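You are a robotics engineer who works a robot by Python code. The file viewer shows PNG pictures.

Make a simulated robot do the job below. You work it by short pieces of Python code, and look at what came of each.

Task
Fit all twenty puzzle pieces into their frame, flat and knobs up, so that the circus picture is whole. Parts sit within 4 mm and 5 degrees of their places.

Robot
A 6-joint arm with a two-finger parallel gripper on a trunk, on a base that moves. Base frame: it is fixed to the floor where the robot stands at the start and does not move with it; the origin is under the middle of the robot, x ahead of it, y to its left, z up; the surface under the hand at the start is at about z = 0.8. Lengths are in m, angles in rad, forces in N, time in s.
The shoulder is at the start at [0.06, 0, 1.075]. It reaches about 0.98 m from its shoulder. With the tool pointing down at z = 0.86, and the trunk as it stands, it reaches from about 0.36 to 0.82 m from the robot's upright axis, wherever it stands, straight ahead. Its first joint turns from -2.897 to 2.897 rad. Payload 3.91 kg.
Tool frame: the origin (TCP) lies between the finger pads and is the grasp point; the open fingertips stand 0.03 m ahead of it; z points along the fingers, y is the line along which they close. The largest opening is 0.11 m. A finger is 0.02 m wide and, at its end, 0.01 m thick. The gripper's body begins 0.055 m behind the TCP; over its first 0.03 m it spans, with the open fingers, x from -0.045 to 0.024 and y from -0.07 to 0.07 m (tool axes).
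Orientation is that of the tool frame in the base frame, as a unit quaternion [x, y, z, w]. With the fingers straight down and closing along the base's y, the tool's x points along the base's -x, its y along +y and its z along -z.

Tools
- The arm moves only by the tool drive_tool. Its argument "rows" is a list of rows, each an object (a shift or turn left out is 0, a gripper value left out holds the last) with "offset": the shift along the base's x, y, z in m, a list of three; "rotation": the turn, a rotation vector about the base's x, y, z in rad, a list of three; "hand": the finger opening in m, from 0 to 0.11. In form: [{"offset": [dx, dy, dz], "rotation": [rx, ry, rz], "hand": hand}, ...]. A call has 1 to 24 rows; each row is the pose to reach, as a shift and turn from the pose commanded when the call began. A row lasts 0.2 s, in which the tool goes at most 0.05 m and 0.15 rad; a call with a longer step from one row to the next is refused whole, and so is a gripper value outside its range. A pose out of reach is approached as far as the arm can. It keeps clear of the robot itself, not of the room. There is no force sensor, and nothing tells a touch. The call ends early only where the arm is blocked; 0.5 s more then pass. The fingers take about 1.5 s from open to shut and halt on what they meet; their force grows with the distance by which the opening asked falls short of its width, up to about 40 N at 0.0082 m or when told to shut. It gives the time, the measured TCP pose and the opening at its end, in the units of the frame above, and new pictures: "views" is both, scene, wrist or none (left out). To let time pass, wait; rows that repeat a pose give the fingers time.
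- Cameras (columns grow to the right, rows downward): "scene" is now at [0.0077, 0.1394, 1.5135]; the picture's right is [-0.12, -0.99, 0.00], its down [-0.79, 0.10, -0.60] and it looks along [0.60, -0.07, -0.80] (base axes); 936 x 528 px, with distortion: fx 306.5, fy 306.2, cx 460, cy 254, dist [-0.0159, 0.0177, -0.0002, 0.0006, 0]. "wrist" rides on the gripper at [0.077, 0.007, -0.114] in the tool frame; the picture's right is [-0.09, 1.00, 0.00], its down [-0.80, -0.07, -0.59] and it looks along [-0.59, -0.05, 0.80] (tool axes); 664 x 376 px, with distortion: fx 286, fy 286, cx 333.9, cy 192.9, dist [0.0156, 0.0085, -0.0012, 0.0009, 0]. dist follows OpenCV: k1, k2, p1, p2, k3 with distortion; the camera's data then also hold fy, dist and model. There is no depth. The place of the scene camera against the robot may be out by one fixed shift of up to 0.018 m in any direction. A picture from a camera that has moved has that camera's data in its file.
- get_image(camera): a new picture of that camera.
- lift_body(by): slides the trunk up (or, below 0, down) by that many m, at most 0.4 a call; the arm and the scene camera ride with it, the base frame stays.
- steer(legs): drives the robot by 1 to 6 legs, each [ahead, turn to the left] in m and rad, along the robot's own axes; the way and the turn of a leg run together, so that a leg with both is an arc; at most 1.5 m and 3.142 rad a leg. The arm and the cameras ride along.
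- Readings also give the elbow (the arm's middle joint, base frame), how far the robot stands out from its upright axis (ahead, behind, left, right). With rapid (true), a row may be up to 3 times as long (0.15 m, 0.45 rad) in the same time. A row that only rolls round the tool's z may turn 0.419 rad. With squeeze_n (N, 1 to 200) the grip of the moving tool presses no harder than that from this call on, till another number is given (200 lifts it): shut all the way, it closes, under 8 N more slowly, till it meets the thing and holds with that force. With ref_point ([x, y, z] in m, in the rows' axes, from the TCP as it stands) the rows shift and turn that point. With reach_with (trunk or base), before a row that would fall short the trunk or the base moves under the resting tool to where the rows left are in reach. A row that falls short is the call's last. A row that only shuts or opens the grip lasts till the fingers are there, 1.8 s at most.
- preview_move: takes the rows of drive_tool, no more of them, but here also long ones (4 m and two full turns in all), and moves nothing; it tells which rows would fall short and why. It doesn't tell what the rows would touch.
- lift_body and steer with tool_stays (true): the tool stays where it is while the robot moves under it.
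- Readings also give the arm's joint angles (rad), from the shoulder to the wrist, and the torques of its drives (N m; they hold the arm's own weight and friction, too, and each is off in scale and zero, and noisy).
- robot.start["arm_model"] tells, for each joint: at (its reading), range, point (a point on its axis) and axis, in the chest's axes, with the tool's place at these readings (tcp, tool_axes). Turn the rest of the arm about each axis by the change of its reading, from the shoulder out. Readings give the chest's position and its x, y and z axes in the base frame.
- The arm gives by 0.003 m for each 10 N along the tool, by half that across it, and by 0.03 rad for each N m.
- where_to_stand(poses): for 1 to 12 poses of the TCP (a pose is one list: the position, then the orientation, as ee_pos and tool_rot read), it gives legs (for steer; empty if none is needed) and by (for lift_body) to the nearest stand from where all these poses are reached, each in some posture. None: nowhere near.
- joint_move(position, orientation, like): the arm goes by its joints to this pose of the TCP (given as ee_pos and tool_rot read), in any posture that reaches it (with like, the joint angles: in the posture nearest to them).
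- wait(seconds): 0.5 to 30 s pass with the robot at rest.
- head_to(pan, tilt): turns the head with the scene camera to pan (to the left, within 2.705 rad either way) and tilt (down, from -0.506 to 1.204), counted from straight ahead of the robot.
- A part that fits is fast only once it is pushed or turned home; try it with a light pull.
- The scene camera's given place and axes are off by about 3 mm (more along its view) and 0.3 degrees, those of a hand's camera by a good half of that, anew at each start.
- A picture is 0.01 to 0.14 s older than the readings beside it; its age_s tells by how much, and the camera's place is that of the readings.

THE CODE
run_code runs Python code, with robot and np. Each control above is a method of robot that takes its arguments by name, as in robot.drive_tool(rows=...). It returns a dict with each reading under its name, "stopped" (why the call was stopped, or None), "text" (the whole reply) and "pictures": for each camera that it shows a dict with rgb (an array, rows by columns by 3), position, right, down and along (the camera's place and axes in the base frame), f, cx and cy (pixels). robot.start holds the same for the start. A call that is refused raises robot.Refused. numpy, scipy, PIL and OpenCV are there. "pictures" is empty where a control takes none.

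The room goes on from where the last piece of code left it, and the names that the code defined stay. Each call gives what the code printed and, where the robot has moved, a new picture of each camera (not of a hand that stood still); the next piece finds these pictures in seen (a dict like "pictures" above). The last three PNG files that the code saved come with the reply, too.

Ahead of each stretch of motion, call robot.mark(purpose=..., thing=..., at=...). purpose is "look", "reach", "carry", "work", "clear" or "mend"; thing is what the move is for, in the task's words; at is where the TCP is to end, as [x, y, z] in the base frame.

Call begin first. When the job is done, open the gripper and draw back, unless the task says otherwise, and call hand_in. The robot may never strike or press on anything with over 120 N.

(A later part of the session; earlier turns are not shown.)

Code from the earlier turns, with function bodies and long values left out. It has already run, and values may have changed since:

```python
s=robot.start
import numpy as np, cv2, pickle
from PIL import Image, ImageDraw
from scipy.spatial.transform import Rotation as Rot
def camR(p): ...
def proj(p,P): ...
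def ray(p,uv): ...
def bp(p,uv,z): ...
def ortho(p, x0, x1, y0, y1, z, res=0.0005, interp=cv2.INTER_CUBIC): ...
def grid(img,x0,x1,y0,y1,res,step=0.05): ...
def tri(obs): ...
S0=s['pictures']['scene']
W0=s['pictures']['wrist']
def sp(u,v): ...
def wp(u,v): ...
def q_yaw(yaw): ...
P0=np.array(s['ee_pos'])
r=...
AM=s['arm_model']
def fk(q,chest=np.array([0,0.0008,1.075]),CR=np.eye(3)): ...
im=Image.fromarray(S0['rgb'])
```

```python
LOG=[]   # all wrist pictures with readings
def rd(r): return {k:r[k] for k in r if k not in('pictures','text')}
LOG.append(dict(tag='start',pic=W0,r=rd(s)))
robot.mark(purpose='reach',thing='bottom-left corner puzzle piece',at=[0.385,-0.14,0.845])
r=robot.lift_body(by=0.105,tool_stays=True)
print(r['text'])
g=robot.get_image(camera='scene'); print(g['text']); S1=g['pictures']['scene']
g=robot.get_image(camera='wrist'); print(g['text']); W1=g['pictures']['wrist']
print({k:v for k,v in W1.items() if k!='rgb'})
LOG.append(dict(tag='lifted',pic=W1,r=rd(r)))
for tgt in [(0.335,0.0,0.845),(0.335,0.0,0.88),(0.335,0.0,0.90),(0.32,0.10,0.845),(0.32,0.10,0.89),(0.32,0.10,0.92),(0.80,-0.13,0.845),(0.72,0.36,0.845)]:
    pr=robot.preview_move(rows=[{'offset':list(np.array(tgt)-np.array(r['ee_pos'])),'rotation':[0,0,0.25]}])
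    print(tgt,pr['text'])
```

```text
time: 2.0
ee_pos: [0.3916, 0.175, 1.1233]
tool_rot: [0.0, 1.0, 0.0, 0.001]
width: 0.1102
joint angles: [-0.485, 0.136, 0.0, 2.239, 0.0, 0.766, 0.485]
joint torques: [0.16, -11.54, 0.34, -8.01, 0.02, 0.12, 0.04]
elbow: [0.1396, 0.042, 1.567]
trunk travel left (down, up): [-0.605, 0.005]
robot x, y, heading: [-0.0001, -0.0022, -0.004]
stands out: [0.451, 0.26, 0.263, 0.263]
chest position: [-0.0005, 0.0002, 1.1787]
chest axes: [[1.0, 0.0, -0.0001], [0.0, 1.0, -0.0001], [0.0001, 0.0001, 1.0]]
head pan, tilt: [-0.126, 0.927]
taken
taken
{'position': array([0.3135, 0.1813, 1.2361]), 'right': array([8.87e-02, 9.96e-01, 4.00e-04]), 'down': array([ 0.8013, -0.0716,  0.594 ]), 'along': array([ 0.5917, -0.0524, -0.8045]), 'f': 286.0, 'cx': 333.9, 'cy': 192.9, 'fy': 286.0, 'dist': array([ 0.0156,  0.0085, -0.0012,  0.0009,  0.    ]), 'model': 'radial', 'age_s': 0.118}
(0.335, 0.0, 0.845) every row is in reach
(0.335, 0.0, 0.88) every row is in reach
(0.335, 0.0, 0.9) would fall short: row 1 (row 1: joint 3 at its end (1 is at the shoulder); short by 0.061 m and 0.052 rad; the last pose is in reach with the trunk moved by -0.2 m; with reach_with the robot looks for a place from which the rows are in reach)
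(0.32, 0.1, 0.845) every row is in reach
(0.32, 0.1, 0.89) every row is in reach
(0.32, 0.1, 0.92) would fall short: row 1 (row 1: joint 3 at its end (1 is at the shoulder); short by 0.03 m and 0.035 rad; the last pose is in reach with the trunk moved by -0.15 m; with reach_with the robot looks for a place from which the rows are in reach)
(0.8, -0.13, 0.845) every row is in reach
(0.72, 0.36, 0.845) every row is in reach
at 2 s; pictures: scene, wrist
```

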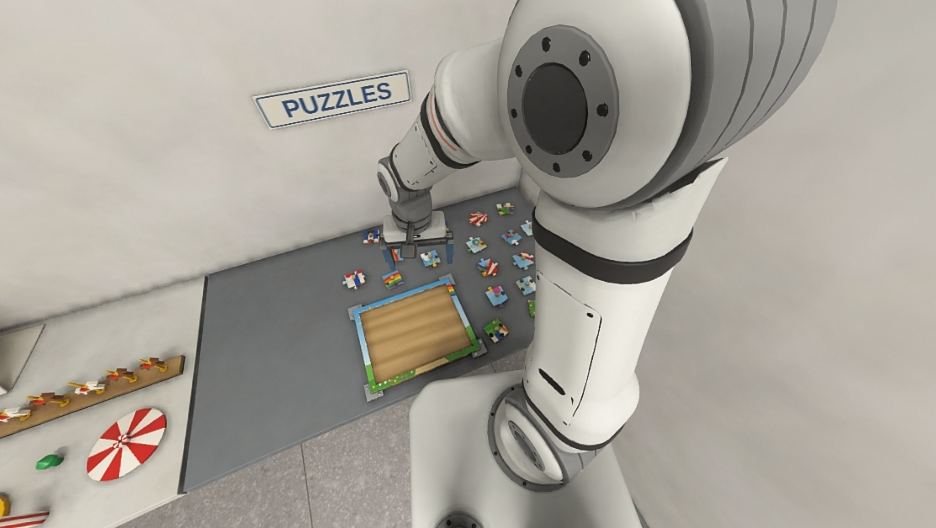

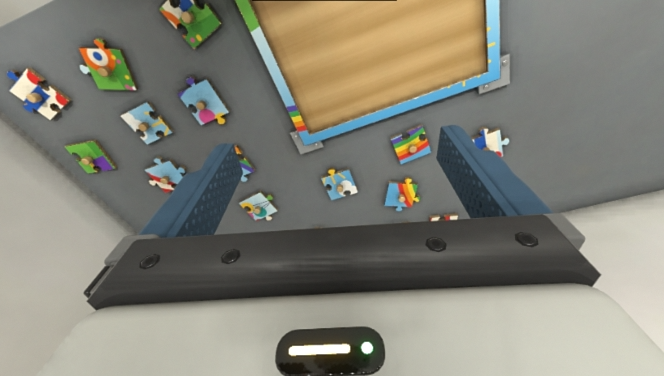

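```python
print({k:v for k,v in S1.items() if k!='rgb'})
def gray(a): return cv2.cvtColor(a,cv2.COLOR_RGB2GRAY).astype(np.float32)
def shift_between(A,B,mask=None,mode=cv2.MOTION_AFFINE):
    w=np.eye(2,3,dtype=np.float32)
    cc,w=cv2.findTransformECC(A,B,w,mode,(3,200,1e-6),mask,5)
    return cc,w
for z in [0.78,0.80,0.82,0.84,0.86]:
    A=gray(ortho(S0,0.2,0.56,0.03,0.45,z,0.001));B=gray(ortho(S1,0.2,0.56,0.03,0.45,z,0.001))
    cc,w=shift_between(A,B)
    c=np.array([210,180,1]); print(z,round(cc,4),w@c-c[:2],w[:,:2].ravel())
for z in [0.80,0.82,0.84]:
    A=gray(ortho(S0,0.37,0.52,-0.2,0.44,z,0.001));B=gray(ortho(W0,0.37,0.52,-0.2,0.44,z,0.001))
    cc,w=shift_between(A,B)
    c=np.array([320,75,1]); print('SW',z,round(cc,4),w@c-c[:2],w[:,:2].ravel())
A=gray(ortho(W1,0.37,0.52,-0.2,0.44,.81,0.001));B=gray(ortho(W0,0.37,0.52,-0.2,0.44,.81,0.001))
cc,w=shift_between(A,B);c=np.array([320,75,1]); print('WW',z,round(cc,4),w@c-c[:2],w[:,:2].ravel())
print(fk(r['joint angles'],np.array(r['chest position']))[0])
```

```text
{'position': array([0.0077, 0.1395, 1.6157]), 'right': array([-1.248e-01, -9.922e-01,  1.000e-04]), 'down': array([-0.7935,  0.0998, -0.6004]), 'along': array([ 0.5957, -0.075 , -0.7997]), 'f': 306.5, 'cx': 460.0, 'cy': 254.0, 'fy': 306.2, 'dist': array([-0.0159,  0.0177, -0.0002,  0.0006,  0.    ]), 'model': 'radial', 'age_s': 0.09}
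0.78 0.8052 [ 0.06671995 -0.44046099] [ 9.9436086e-01 -5.0352846e-04 -1.2898615e-02  9.8719823e-01]
0.8 0.8318 [-0.26589891 -1.69841054] [ 0.9982811  -0.0013525  -0.00995691  0.9912853 ]
0.82 0.8662 [-0.62866038 -2.98185134] [ 1.0020221  -0.00145114 -0.00907196  0.9955858 ]
0.84 0.8985 [-0.96902191 -4.12724899] [ 1.0062969  -0.00106794 -0.00710627  1.0009476 ]
0.86 0.9259 [-1.32714859 -5.18460258] [ 1.0108085  -0.00110062 -0.00471     1.0076033 ]
SW 0.8 0.9603 [-0.07299817 -0.2812185 ] [ 1.0332016e+00 -3.6944239e-04 -3.2559107e-03  1.0184025e+00]
SW 0.82 0.9512 [-2.23725222 -6.62141806] [ 1.0141071  -0.00189121 -0.00296495  1.0009533 ]
SW 0.84 0.9281 [ -4.51318108 -12.5666374 ] [ 0.99383444 -0.00099391 -0.00247599  0.9856403 ]
WW 0.84 0.994 [-0.0630749  -0.71960004] [ 1.0026436   0.00144272 -0.00125354  1.0021424 ]
[0.39182596 0.17523842 1.12469559]
at 2 s; pictures: none, as the robot has not moved
```

```python
R_DOWN=Rot.from_quat([0,1,0,0])
def Ryaw(yaw,tilt=0.0): return Rot.from_euler('z',yaw)*R_DOWN*Rot.from_euler('y',tilt)
CMD=dict(p=np.array([0.392,0.1755,1.1243]),yaw=0.0,tilt=0.0,hand=0.11)
def rows_from(ps,yaws,tilts,hands):
    R0=Ryaw(CMD['yaw'],CMD['tilt']); rows=[]
    for p,y,t,h in zip(ps,yaws,tilts,hands):
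        rv=(Ryaw(y,t)*R0.inv()).as_rotvec()
        rows.append({'offset':[float(v) for v in (np.array(p)-CMD['p'])],'rotation':[float(v) for v in rv],'hand':float(h)})
    return rows
LAST={}
def drive(ps,yaws,tilts,hands,tag='',views='wrist',check=True,**kw):
    global LAST
    rows=rows_from(ps,yaws,tilts,hands)
    if check:
        t=robot.preview_move(rows=rows)['text']
        if 'every row is in reach' not in t: raise RuntimeError(t)
    a=dict(rows=rows,**kw)
    r=robot.drive_tool(**a)
    CMD.update(p=np.array(ps[-1],float),yaw=float(yaws[-1]),tilt=float(tilts[-1]),hand=float(hands[-1]))
    LAST=r
    e=np.array(r['ee_pos'])-CMD['p']; er=(Rot.from_quat(r['tool_rot'])*Ryaw(CMD['yaw'],CMD['tilt']).inv()).as_rotvec()
    print(f"[{tag}] n={len(rows)} t={r['time']} err_mm={np.round(e*1e3,1)} rot_mrad={np.round(er*1e3,1)} w={r['width']} chest={r['chest position']} stopped={r['stopped']}")
    ent=dict(tag=tag,r=rd(r),cmd=dict(CMD),pic=None)
    if views:
        ent['pic']=robot.get_image(camera='wrist')['pictures']['wrist']
    LOG.append(ent)
    if r['stopped']: print(r['text']); raise RuntimeError('stopped')
    return ent
def sprofile(n,ramp=2):
    v=np.ones(n)
    for i in range(n): v[i]=min(1,(i+1)/(ramp+1),(n-i)/(ramp+1))
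    return np.cumsum(v)/v.sum()
def line(p,yaw=None,tilt=None,hand=None,vmax=0.045,wmax=0.145,nmin=2):
    p=np.array(p,float); yaw=CMD['yaw'] if yaw is None else yaw; tilt=CMD['tilt'] if tilt is None else tilt; hand=CMD['hand'] if hand is None else hand
    d=np.linalg.norm(p-CMD['p']); a=np.hypot(yaw-CMD['yaw'],tilt-CMD['tilt'])
    for n in range(nmin,25):
        u=sprofile(n); m=np.diff(np.r_[0,u]).max()
        if m*d<=vmax and m*a<=wmax: break
    return [CMD['p']+(p-CMD['p'])*k for k in u],[CMD['yaw']+(yaw-CMD['yaw'])*k for k in u],[CMD['tilt']+(tilt-CMD['tilt'])*k for k in u],[hand]*n
robot.mark(purpose='reach',thing='bottom-left corner puzzle piece',at=[0.385,-0.14,0.845])
e=drive(*line([0.405,0.03,1.03],np.radians(-42)),tag='way1')
S2=robot.get_image(camera='scene')['pictures']['scene']
Image.fromarray(e['pic']['rgb']).resize((1992,1128),Image.LANCZOS).save('a.png')
print(LAST['text']); print({k:v for k,v in e['pic'].items() if k!='rgb'})
```

```text
[way1] n=8 t=4.0 err_mm=[ 0.1 -0.4  0. ] rot_mrad=[0.7 1.9 1. ] w=0.1102 chest=[-0.0004, 0.0003, 1.1786] stopped=None
time: 4.0
ee_pos: [0.4051, 0.0296, 1.03]
tool_rot: [0.358, 0.934, 0.0, -0.001]
width: 0.1102
joint angles: [-0.082, 0.288, 0.0, 2.396, 0.005, 0.459, 0.808]
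joint torques: [-0.43, -13.03, 0.41, -5.35, -0.03, -0.04, 0.08]
elbow: [0.211, 0.0113, 1.5485]
joints allow a turn about the tool's z of: [2.094, -3.84]
trunk travel left (down, up): [-0.605, 0.005]
robot x, y, heading: [-0.0001, -0.0022, -0.004]
stands out: [0.461, 0.26, 0.263, 0.263]
chest position: [-0.0004, 0.0003, 1.1786]
chest axes: [[1.0, 0.0, -0.0002], [0.0, 1.0, -0.0001], [0.0002, 0.0001, 1.0]]
head pan, tilt: [-0.126, 0.927]
{'position': array([0.3528, 0.0852, 1.1432]), 'right': array([ 0.7308,  0.6826, -0.0013]), 'down': array([ 0.5509, -0.5887,  0.5915]), 'along': array([ 0.403 , -0.433 , -0.8063]), 'f': 286.0, 'cx': 333.9, 'cy': 192.9, 'fy': 286.0, 'dist': array([ 0.0156,  0.0085, -0.0012,  0.0009,  0.    ]), 'model': 'radial', 'age_s': 0.104}
at 4 s; pictures: scene, wrist, a.png
```

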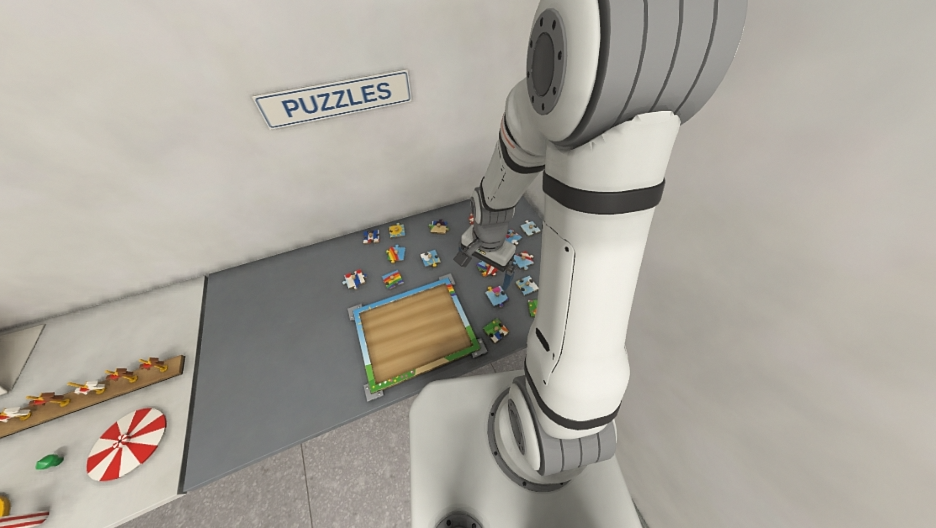

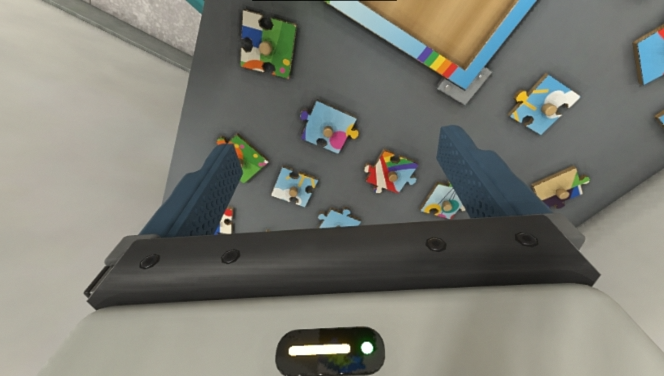

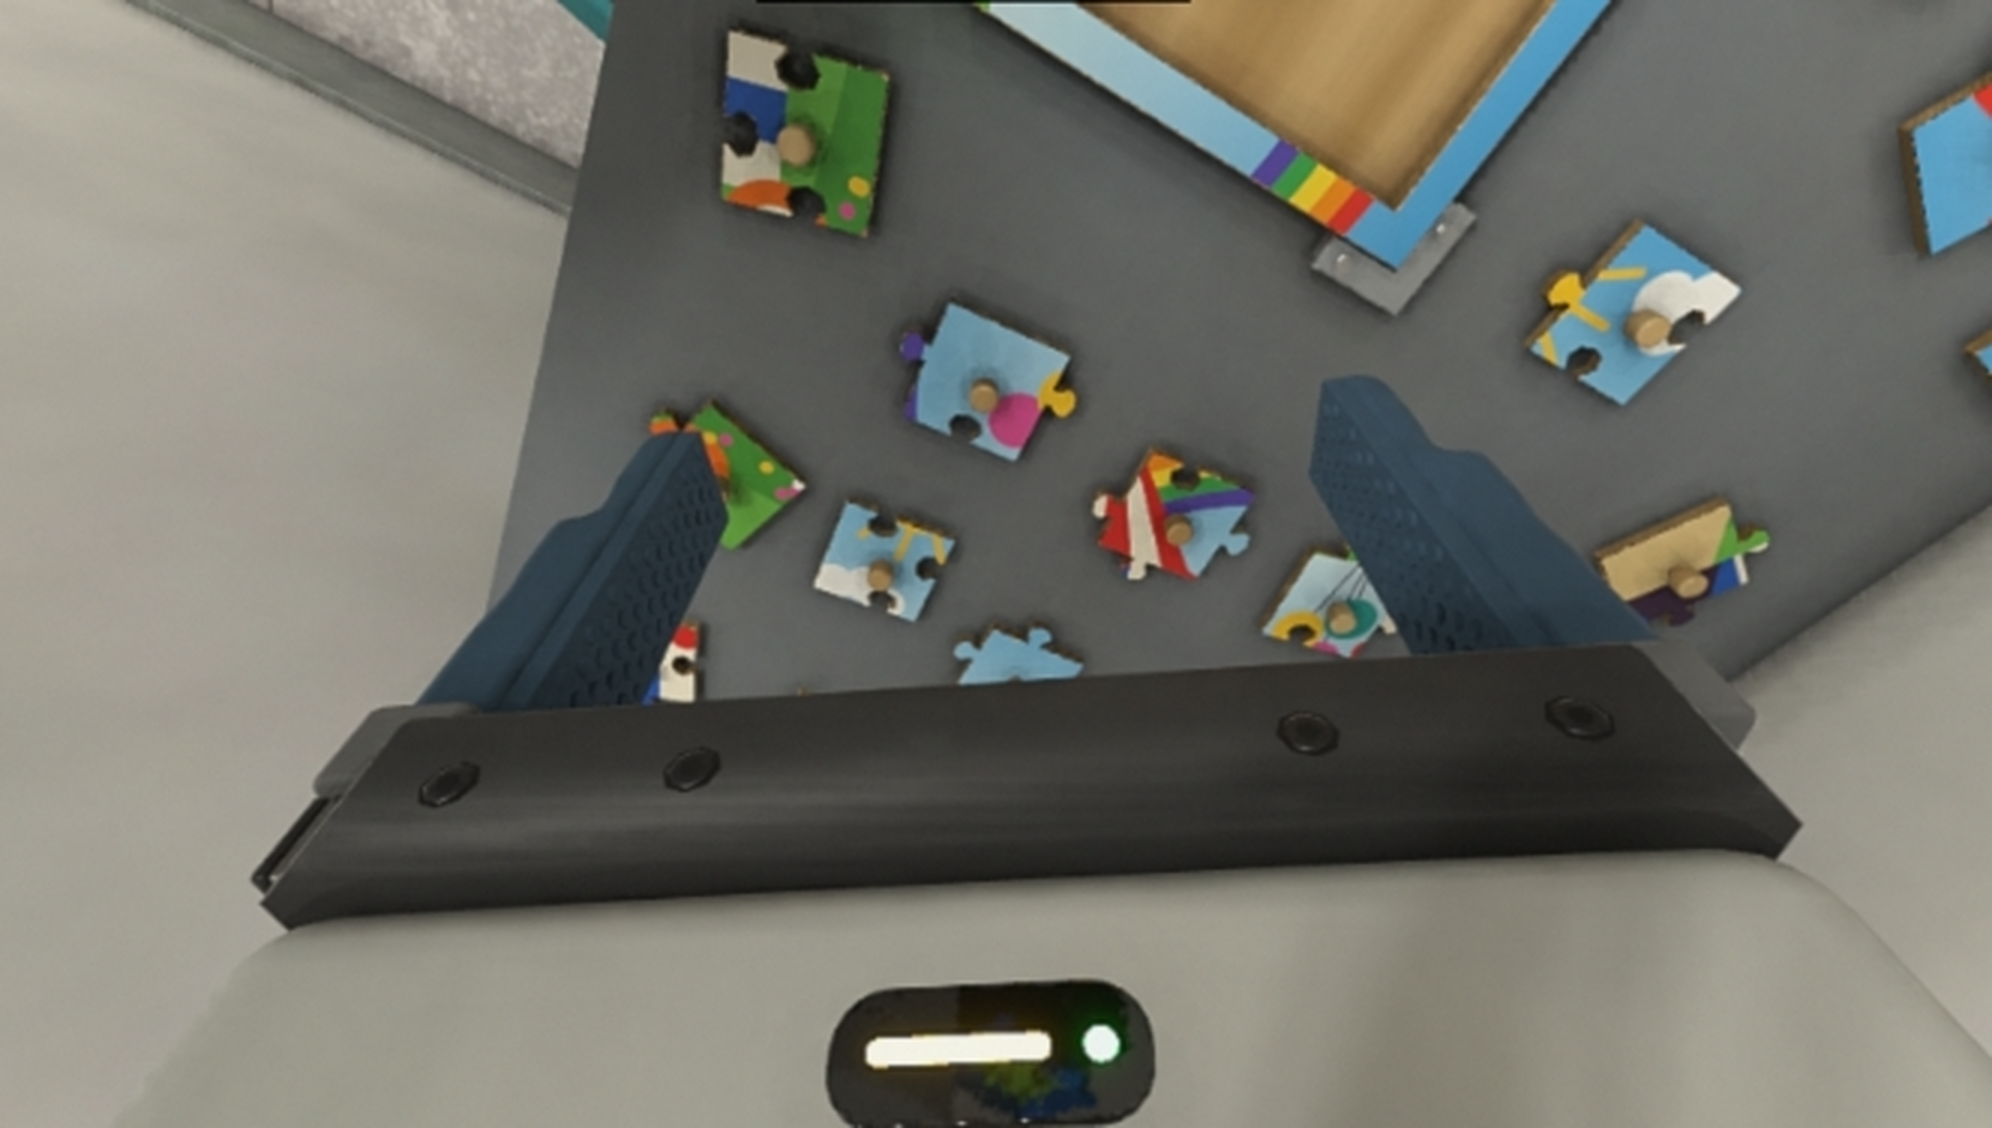

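```python
W2=LOG[-1]['pic']
pairs={'17 corner a':((688,337),(1070,354)),'17 corner b':((622,237),(950,303)),'17 c':((606,375),(1016,460)),'17 knob':((603,315),(984,397)),
'16 a':((443,306),(850,501)),'16 b':((362,348),(814,584)),'16 c':((444,433),(915,621)),'16 knob':((429,381),(879,577)),
'10 a':((1047,509),(1641,226)),'10 b':((1073,575),(1740,291)),'10 c':((996,600),(1623,405)),'10 knob':((1020,567),(1651,332)),
'frame out':((917,437),(1396,268)),'frame in':((929,403),(1396,210)),'20 knob':((558,52),(795,145)),'20 c':((584,146),(866,236)),'plate':((903,462),(1394,314))}
for k,(a,b) in pairs.items():
    P,res=tri([(W0,wp(*a)),(W2,wp(*b))]); print(k,np.round(P,4),np.round(res[0],2),np.round(res[1],2))
grid(ortho(W2,0.28,0.8,-0.3,0.32,0.805,0.0004),0.28,0.8,-0.3,0.32,0.0004).save('a.png')
grid(ortho(S2,0.5,0.9,-0.1,0.5,0.805,0.0004),0.5,0.9,-0.1,0.5,0.0004).save('b.png')
```

```text
17 corner a [0.4611 0.0076 0.8117] [0.13 0.33] [-0.32 -0.28]
17 corner b [ 0.4141 -0.0134  0.8002] [0.44 0.71] [-0.79 -0.42]
17 c [ 0.4783 -0.0422  0.8103] [0.15 0.53] [-0.45 -0.46]
17 knob [ 0.4443 -0.0261  0.8218] [0.43 1.01] [-0.97 -0.76]
16 a [ 0.4373 -0.1088  0.8103] [0.75 1.03] [-1.1  -0.54]
16 b [ 0.4444 -0.1361  0.8402] [0.49 0.54] [-0.62 -0.26]
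16 c [ 0.4997 -0.1355  0.8194] [0.02 0.49] [-0.28 -0.48]
16 knob [ 0.4628 -0.1132  0.8404] [0.24 0.54] [-0.47 -0.41]
10 a [0.5853 0.1842 0.8022] [0.01 0.14] [-0.11 -0.18]
10 b [0.632  0.1974 0.8076] [-0.06  0.44] [-0.3  -0.66]
10 c [0.6479 0.1478 0.8066] [-0.04  0.32] [-0.19 -0.46]
10 knob [0.6144 0.1655 0.8194] [-0.04  0.37] [-0.25 -0.54]
frame out [0.5296 0.1147 0.8063] [0.03 0.28] [-0.23 -0.33]
frame in [0.5074 0.1251 0.8132] [0.05 0.63] [-0.54 -0.74]
20 knob [ 0.337  -0.0034  0.8214] [1.06 1.08] [-1.44 -0.31]
20 c [ 0.374  -0.0162  0.8001] [0.63 0.73] [-0.91 -0.29]
plate [0.5441 0.1046 0.8072] [0.02 0.31] [-0.24 -0.38]
at 4 s; pictures: a.png, b.png
```

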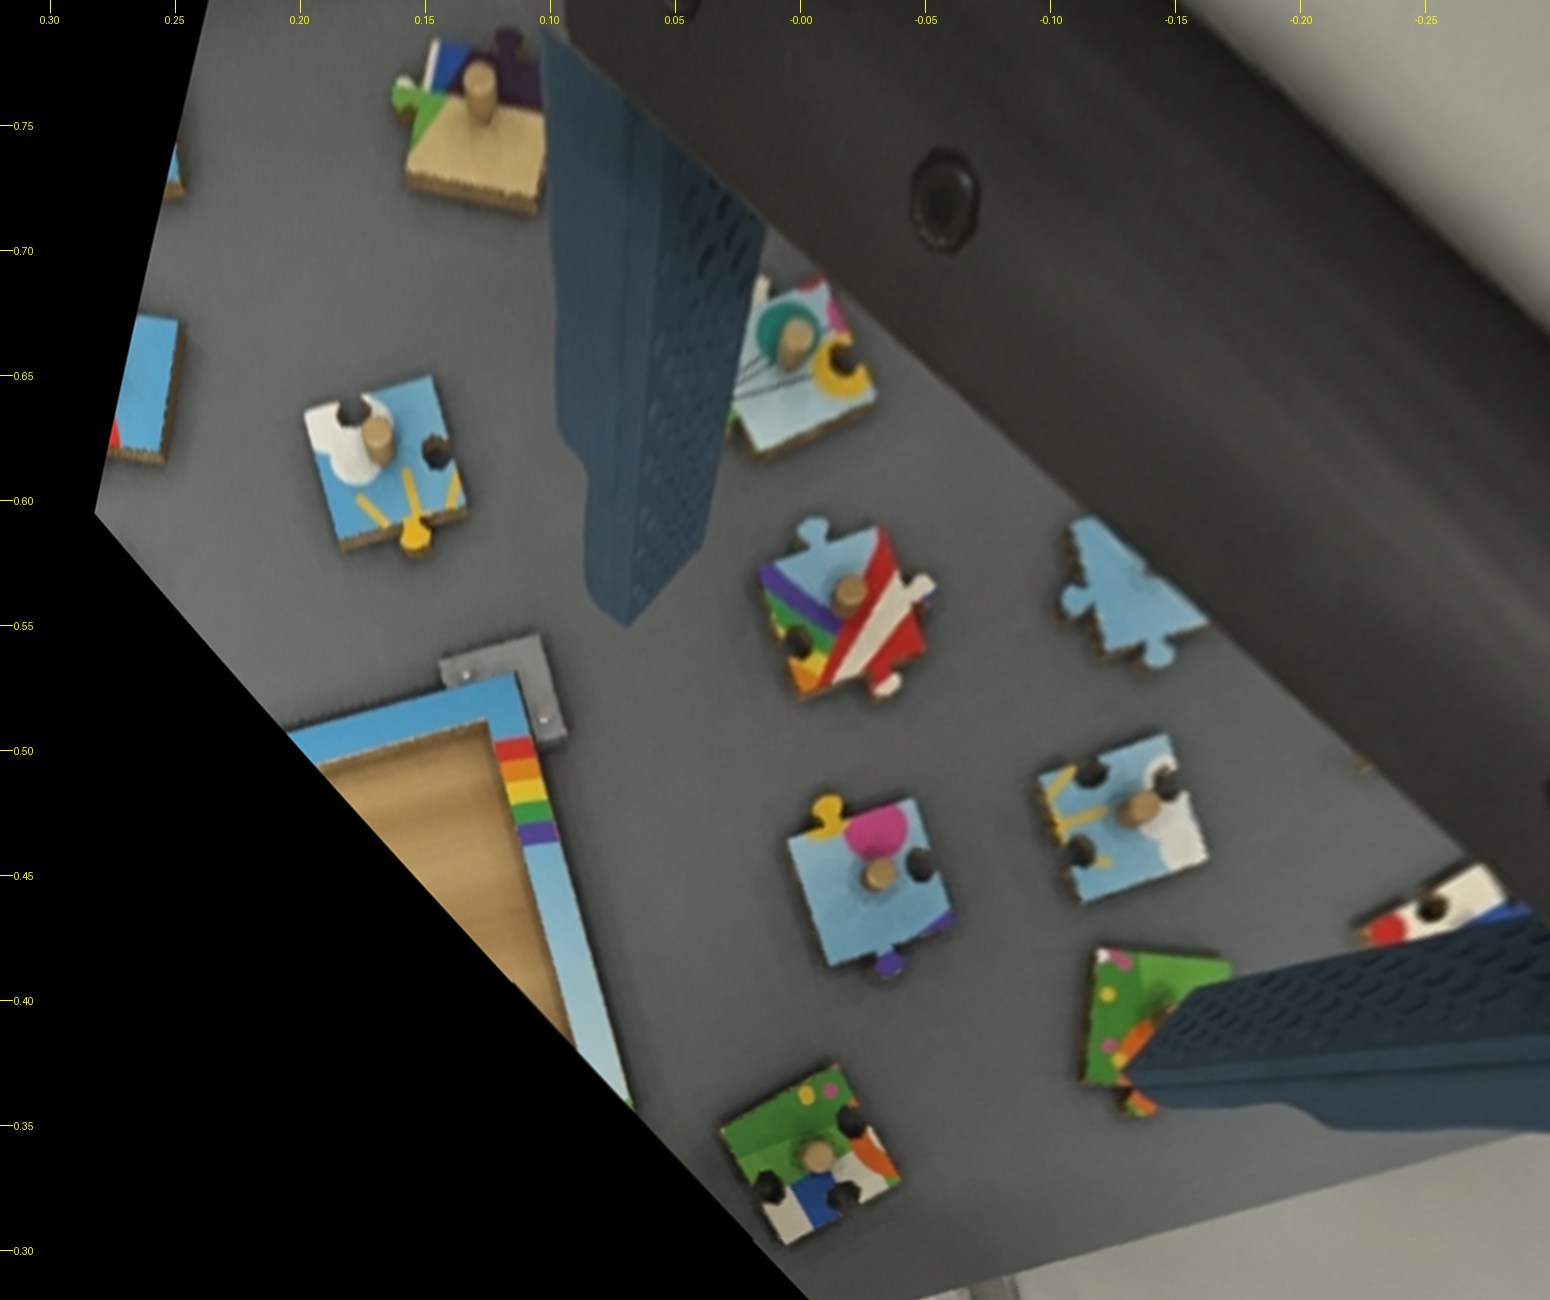

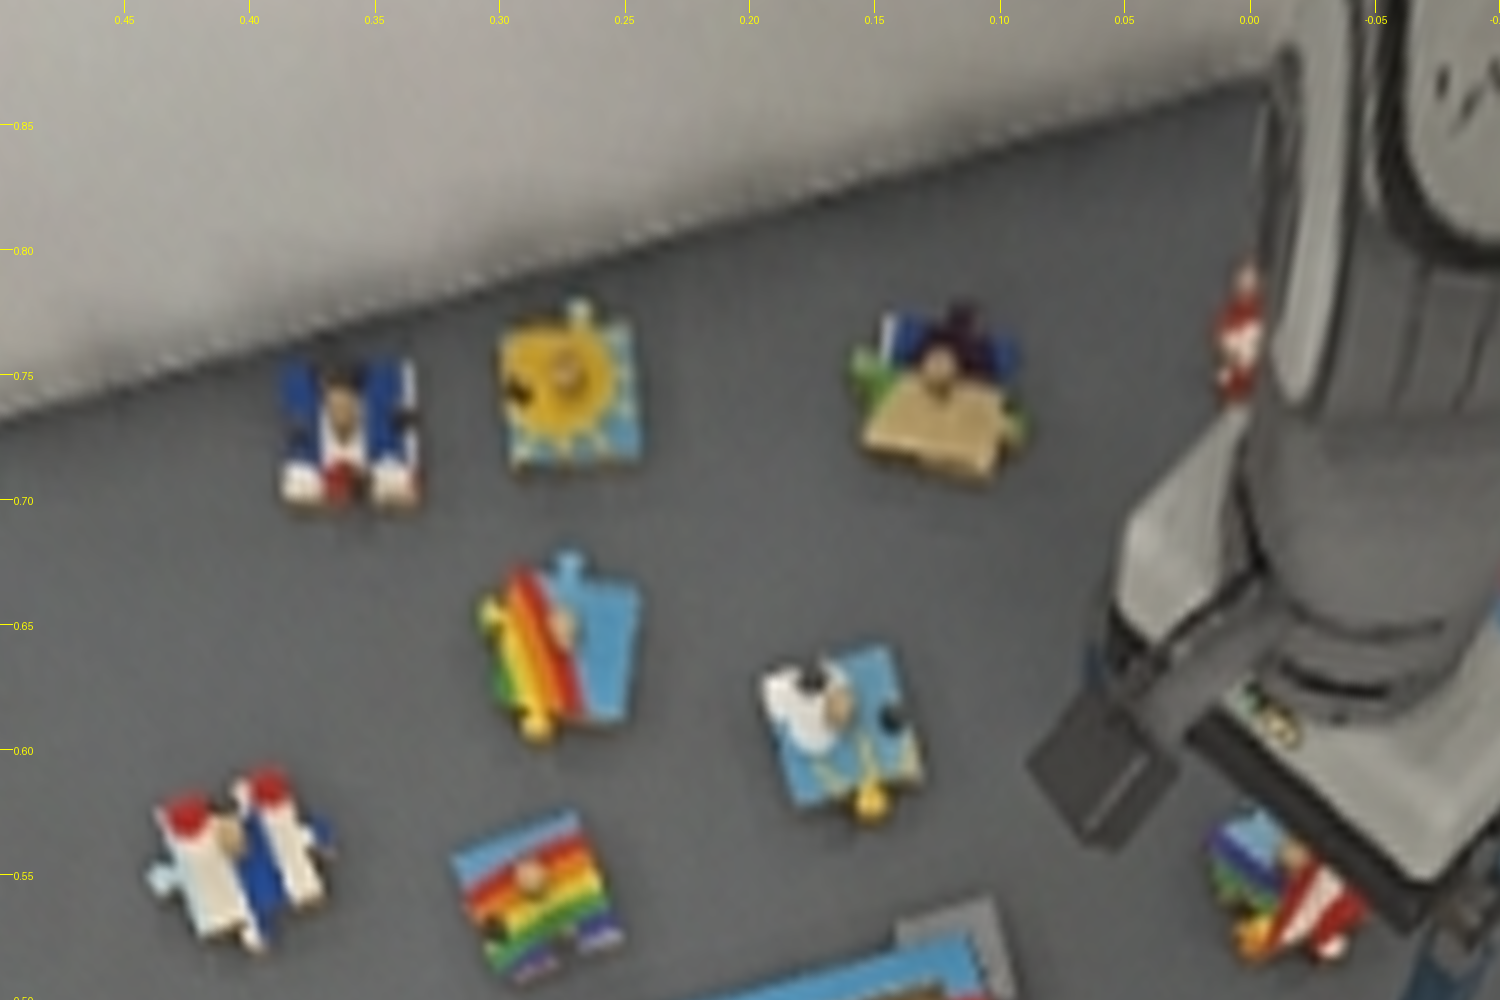

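```python
e=drive(*line([0.389,-0.141,0.895],np.radians(-93),hand=0.07),tag='hover18')
Image.fromarray(e['pic']['rgb']).resize((1992,1128),Image.LANCZOS).save('a.png')
W3=e['pic']
grid(ortho(W3,0.28,0.56,-0.32,0.0,0.806,0.0002),0.28,0.56,-0.32,0.0,0.0002,0.01).save('b.png')
print(LAST['text'])
```

```text
[hover18] n=9 t=6.3 err_mm=[-0.4  0.  -0.5] rot_mrad=[ 0.1  2.8 -1.4] w=0.07 chest=[-0.0005, 0.0001, 1.1786] stopped=None
time: 6.3
ee_pos: [0.3886, -0.141, 0.8945]
tool_rot: [0.726, 0.688, -0.001, -0.001]
width: 0.07
joint angles: [0.403, 0.684, 0.0, 2.353, 0.002, 0.108, 1.222]
joint torques: [-0.27, -16.82, 0.16, -2.58, -0.06, -0.05, 0.11]
elbow: [0.3209, -0.1097, 1.4628]
joints allow a turn about the tool's z of: [1.92, -4.363]
trunk travel left (down, up): [-0.605, 0.005]
robot x, y, heading: [-0.0001, -0.0022, -0.004]
stands out: [0.447, 0.26, 0.263, 0.263]
chest position: [-0.0005, 0.0001, 1.1786]
chest axes: [[1.0, 0.0, -0.0001], [0.0, 1.0, 0.0], [0.0001, 0.0, 1.0]]
head pan, tilt: [-0.126, 0.927]
at 6 s; pictures: scene, wrist, a.png, b.png
```

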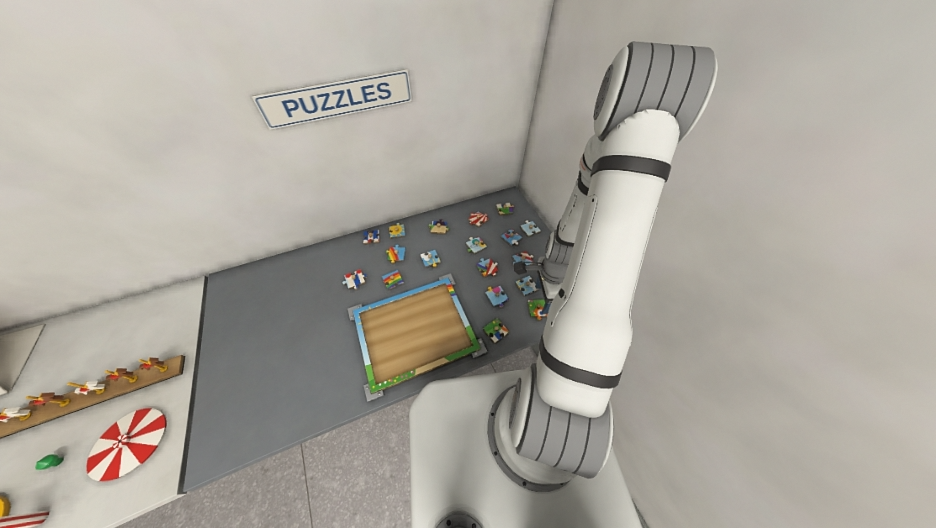

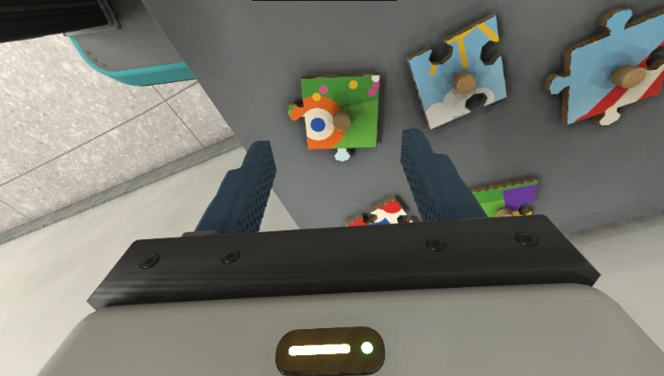

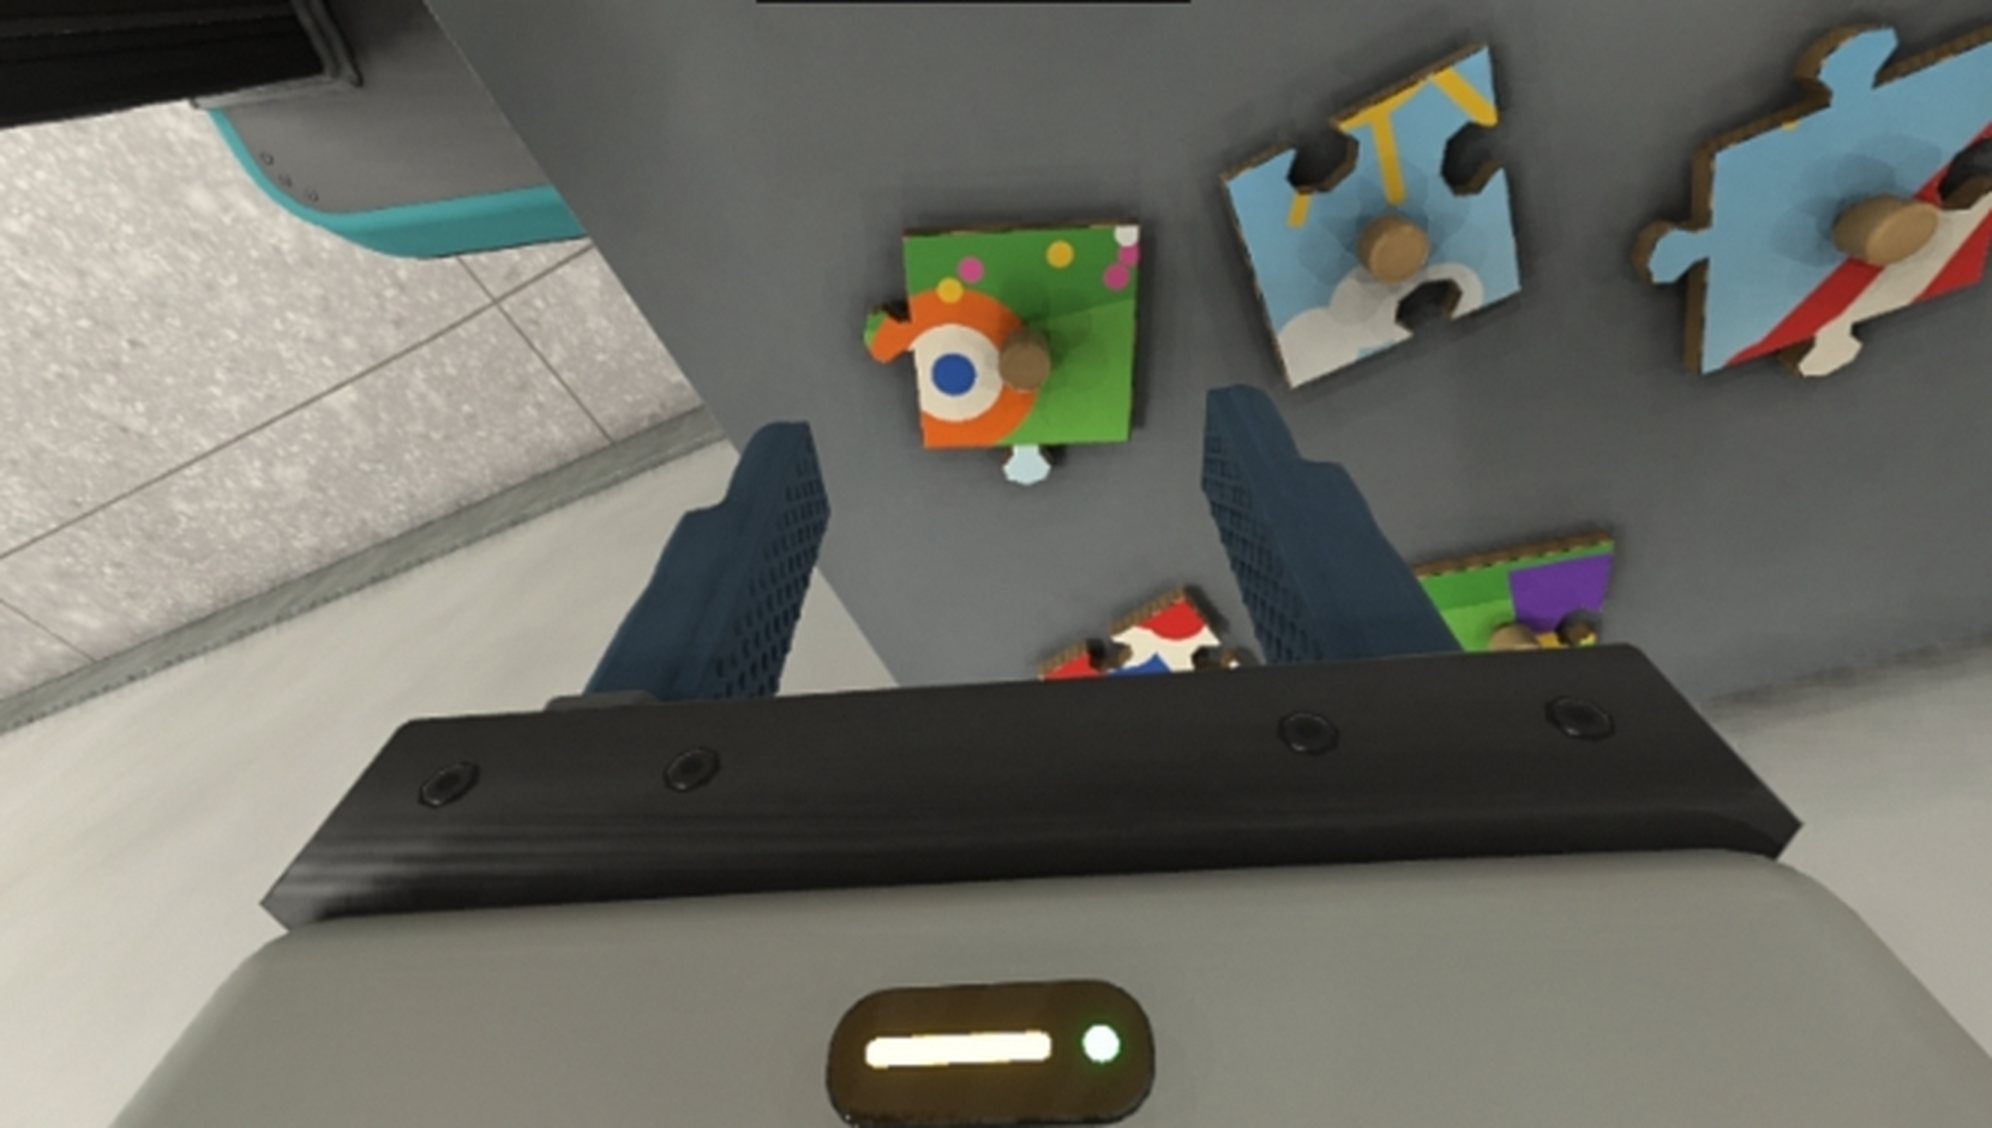

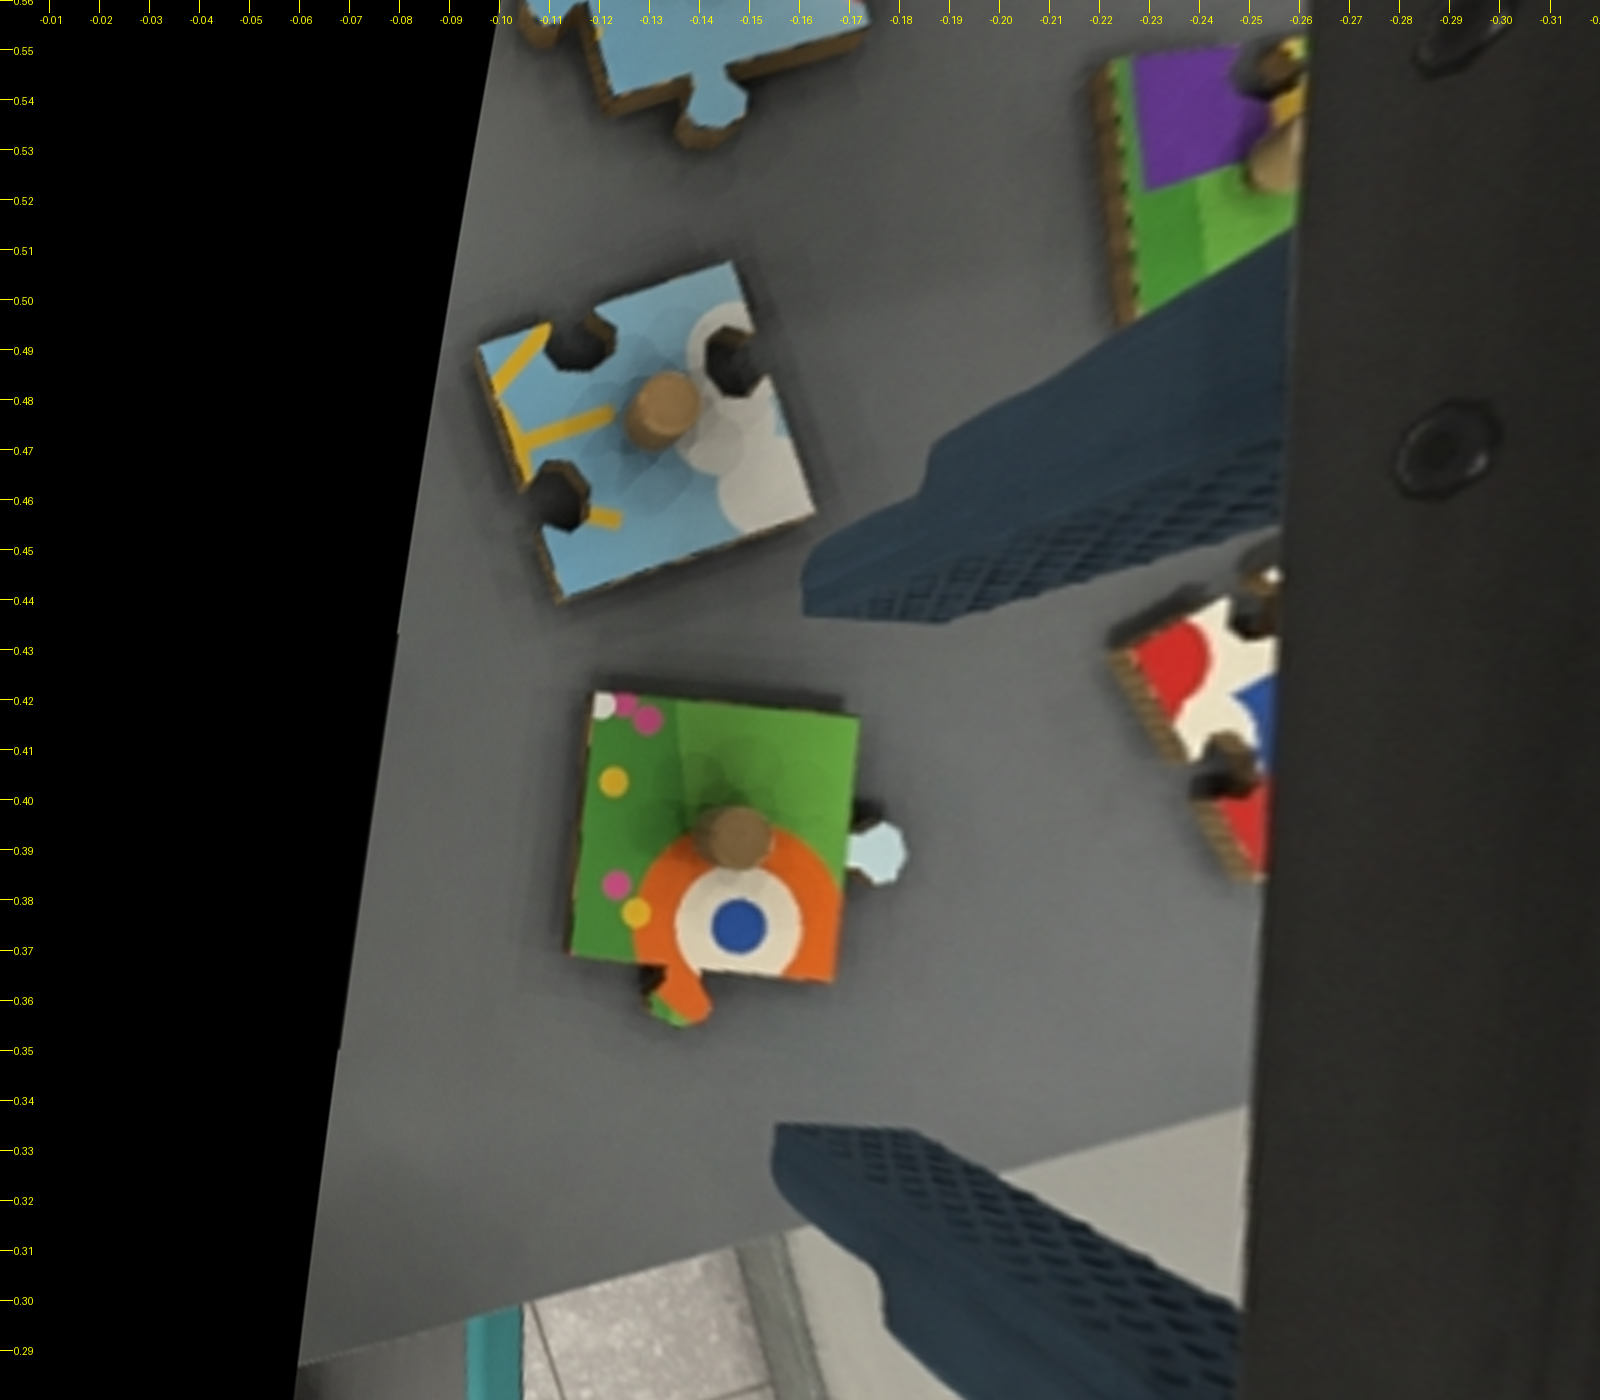

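```python
np.set_printoptions(suppress=True,linewidth=170)
for e in LOG:
    p=e['pic']; r=e['r']; Rt=Rot.from_quat(r['tool_rot']).as_matrix()
    t,Rf,_=fk(r['joint angles'],np.array(r['chest position']))
    print(e['tag'],'cam in tool',np.round(Rt.T@(np.array(p['position'])-r['ee_pos'])*1e3,2),np.round((camR(p)@Rt).ravel(),4),'fk-ee',np.round((t-r['ee_pos'])*1e3,2),np.round(Rot.from_matrix(Rf@Rt.T).as_rotvec()*1e3,1))
for i in range(3):
    g=robot.get_image(camera='wrist'); print({k:v for k,v in g.items() if k!='pictures'},g['pictures']['wrist']['position'],g['pictures']['wrist']['along'], np.abs(g['pictures']['wrist']['rgb'].astype(float)-W3['rgb']).mean())
print(seen['wrist']['position'],W3['position'])
Image.fromarray(W3['rgb'][55:175,275:405]).resize((1300,1200),Image.NEAREST).save('a.png')
```

```text
start cam in tool [  77.97    6.1  -114.06] [-0.088   0.9961  0.0002 -0.8023 -0.0707 -0.5928 -0.5905 -0.0522  0.8054] fk-ee [ 0.39  0.22 -0.27] [-0.3  2.4 -0.1]
lifted cam in tool [  77.87    6.3  -112.96] [-0.0887  0.996  -0.0002 -0.8025 -0.0716 -0.5924 -0.5901 -0.0524  0.8057] fk-ee [0.23 0.24 1.4 ] [ 0.2  1.5 -0.1]
way1 cam in tool [  76.28    6.32 -113.06] [-0.0873  0.9962  0.0004 -0.8021 -0.0701 -0.5929 -0.5907 -0.0521  0.8052] fk-ee [ 0.14 -0.52  1.24] [ 1.3 -0.2  1.5]
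hover18 cam in tool [  76.68    6.77 -112.83] [-0.0872  0.9962  0.0015 -0.8014 -0.0692 -0.594  -0.5918 -0.053   0.8043] fk-ee [-0.31  0.89  1.3 ] [ 1.4  0.3 -2.5]
{'stopped': None, 'text': 'taken', 'taken': ''} [ 0.3998 -0.0648  1.0073] [-0.087  -0.588  -0.8041] 11.354716739297617
{'stopped': None, 'text': 'taken', 'taken': ''} [ 0.3998 -0.0648  1.0073] [-0.087  -0.588  -0.8041] 2.069461356062548
{'stopped': None, 'text': 'taken', 'taken': ''} [ 0.3998 -0.0648  1.0073] [-0.087  -0.588  -0.8041] 3.244930519952149
[ 0.3998 -0.0648  1.0073] [ 0.3998 -0.0648  1.0073]
at 6 s; pictures: a.png
```

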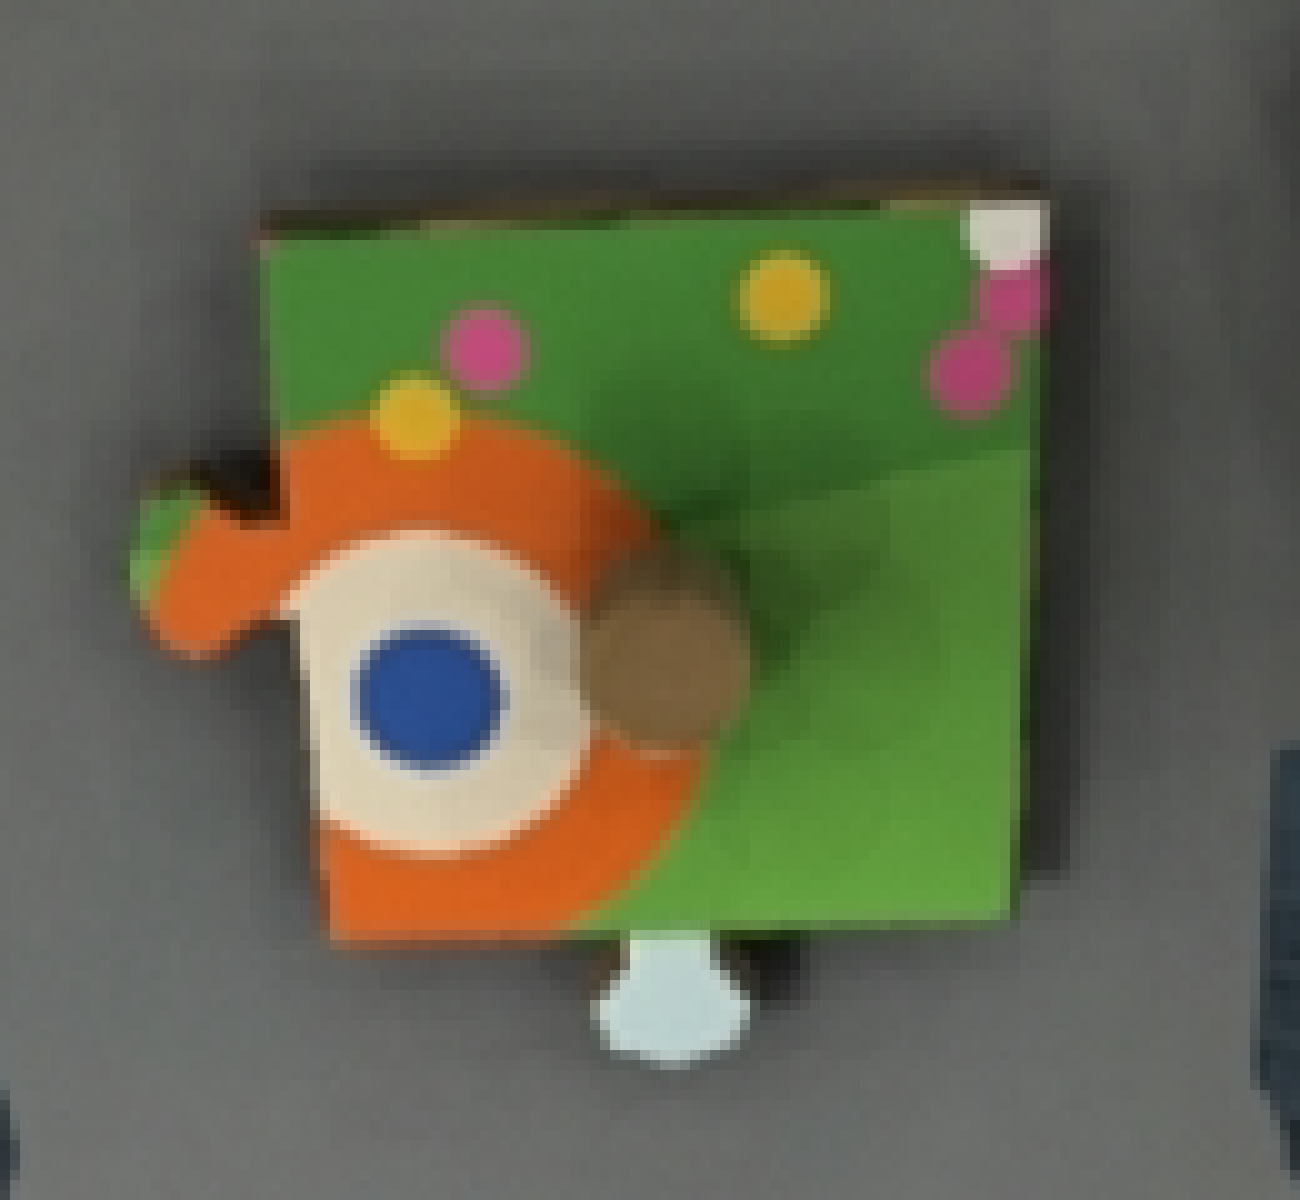

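```python
from scipy.optimize import least_squares
from scipy.ndimage import map_coordinates, gaussian_filter1d
# slot -> x,y,direction of picture-up (deg)
INIT={(3,0):(0.392,-0.143,-95),(3,1):(0.338,-0.004,-151),(3,2):(0.752,0.125,-9.7),(3,3):(0.80,-0.127,0),(3,4):(0.523,-0.25,-86),
(2,0):(0.70,-0.195,16),(2,1):(0.558,0.408,20),(2,2):(0.730,0.362,180),(2,3):(0.42,-0.258,122),(2,4):(0.652,0.003,-67),
(1,0):(0.474,-0.129,108),(1,1):(0.572,-0.14,105),(1,2):(0.765,-0.02,-55),(1,3):(0.556,-0.017,108),(1,4):(0.447,-0.028,-163),
(0,0):(0.745,0.272,185),(0,1):(0.616,0.166,106),(0,2):(0.665,-0.12,127),(0,3):(0.645,0.277,-97),(0,4):(0.542,0.288,22)}
POSE={k:np.array([v[0],v[1],np.radians(v[2])]) for k,v in INIT.items()}
def l2w(pose,uv,z):
    # local u = picture right, v = picture up
    uv=np.asarray(uv,float); c,s_=np.cos(pose[2]),np.sin(pose[2])
    x=pose[0]+uv[...,1]*c+uv[...,0]*s_; y=pose[1]+uv[...,1]*s_-uv[...,0]*c
    return np.stack([x,y,np.zeros_like(x)+z],-1)
def w2l(pose,P):
    P=np.asarray(P,float); c,s_=np.cos(pose[2]),np.sin(pose[2]); dx=P[...,0]-pose[0]; dy=P[...,1]-pose[1]
    return np.stack([dx*s_-dy*c,dx*c+dy*s_],-1)
def canon(p,pose,z,half=0.042,res=0.00025,half2=None):
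    half2=half if half2 is None else half2
    us=np.arange(-half+res/2,half,res); vs=np.arange(half2-res/2,-half2,-res)
    U,V=np.meshgrid(us,vs)
    uv=np.nan_to_num(proj(p,l2w(pose,np.stack([U,V],-1),z)),nan=-100).astype(np.float32)
    return cv2.remap(p['rgb'],uv[...,0],uv[...,1],cv2.INTER_CUBIC)
S3=robot.get_image(camera='scene')['pictures']['scene']
SRC={(3,0):W3,(3,1):W2,(3,2):S2,(3,3):S0,(3,4):W0,(2,0):S0,(2,1):S0,(2,2):S2,(2,3):W0,(2,4):W0,(1,0):W3,(1,1):W0,(1,2):S0,(1,3):W2,(1,4):W2,(0,0):S2,(0,1):W2,(0,2):S0,(0,3):W0,(0,4):W0}
rowsI=[]
for r_ in range(4):
    rowsI.append(np.hstack([canon(SRC[(r_,c)],POSE[(r_,c)],0.806) for c in range(5)]))
Image.fromarray(np.vstack(rowsI)).save('a.png')
```

```text
at 6 s; pictures: a.png
```

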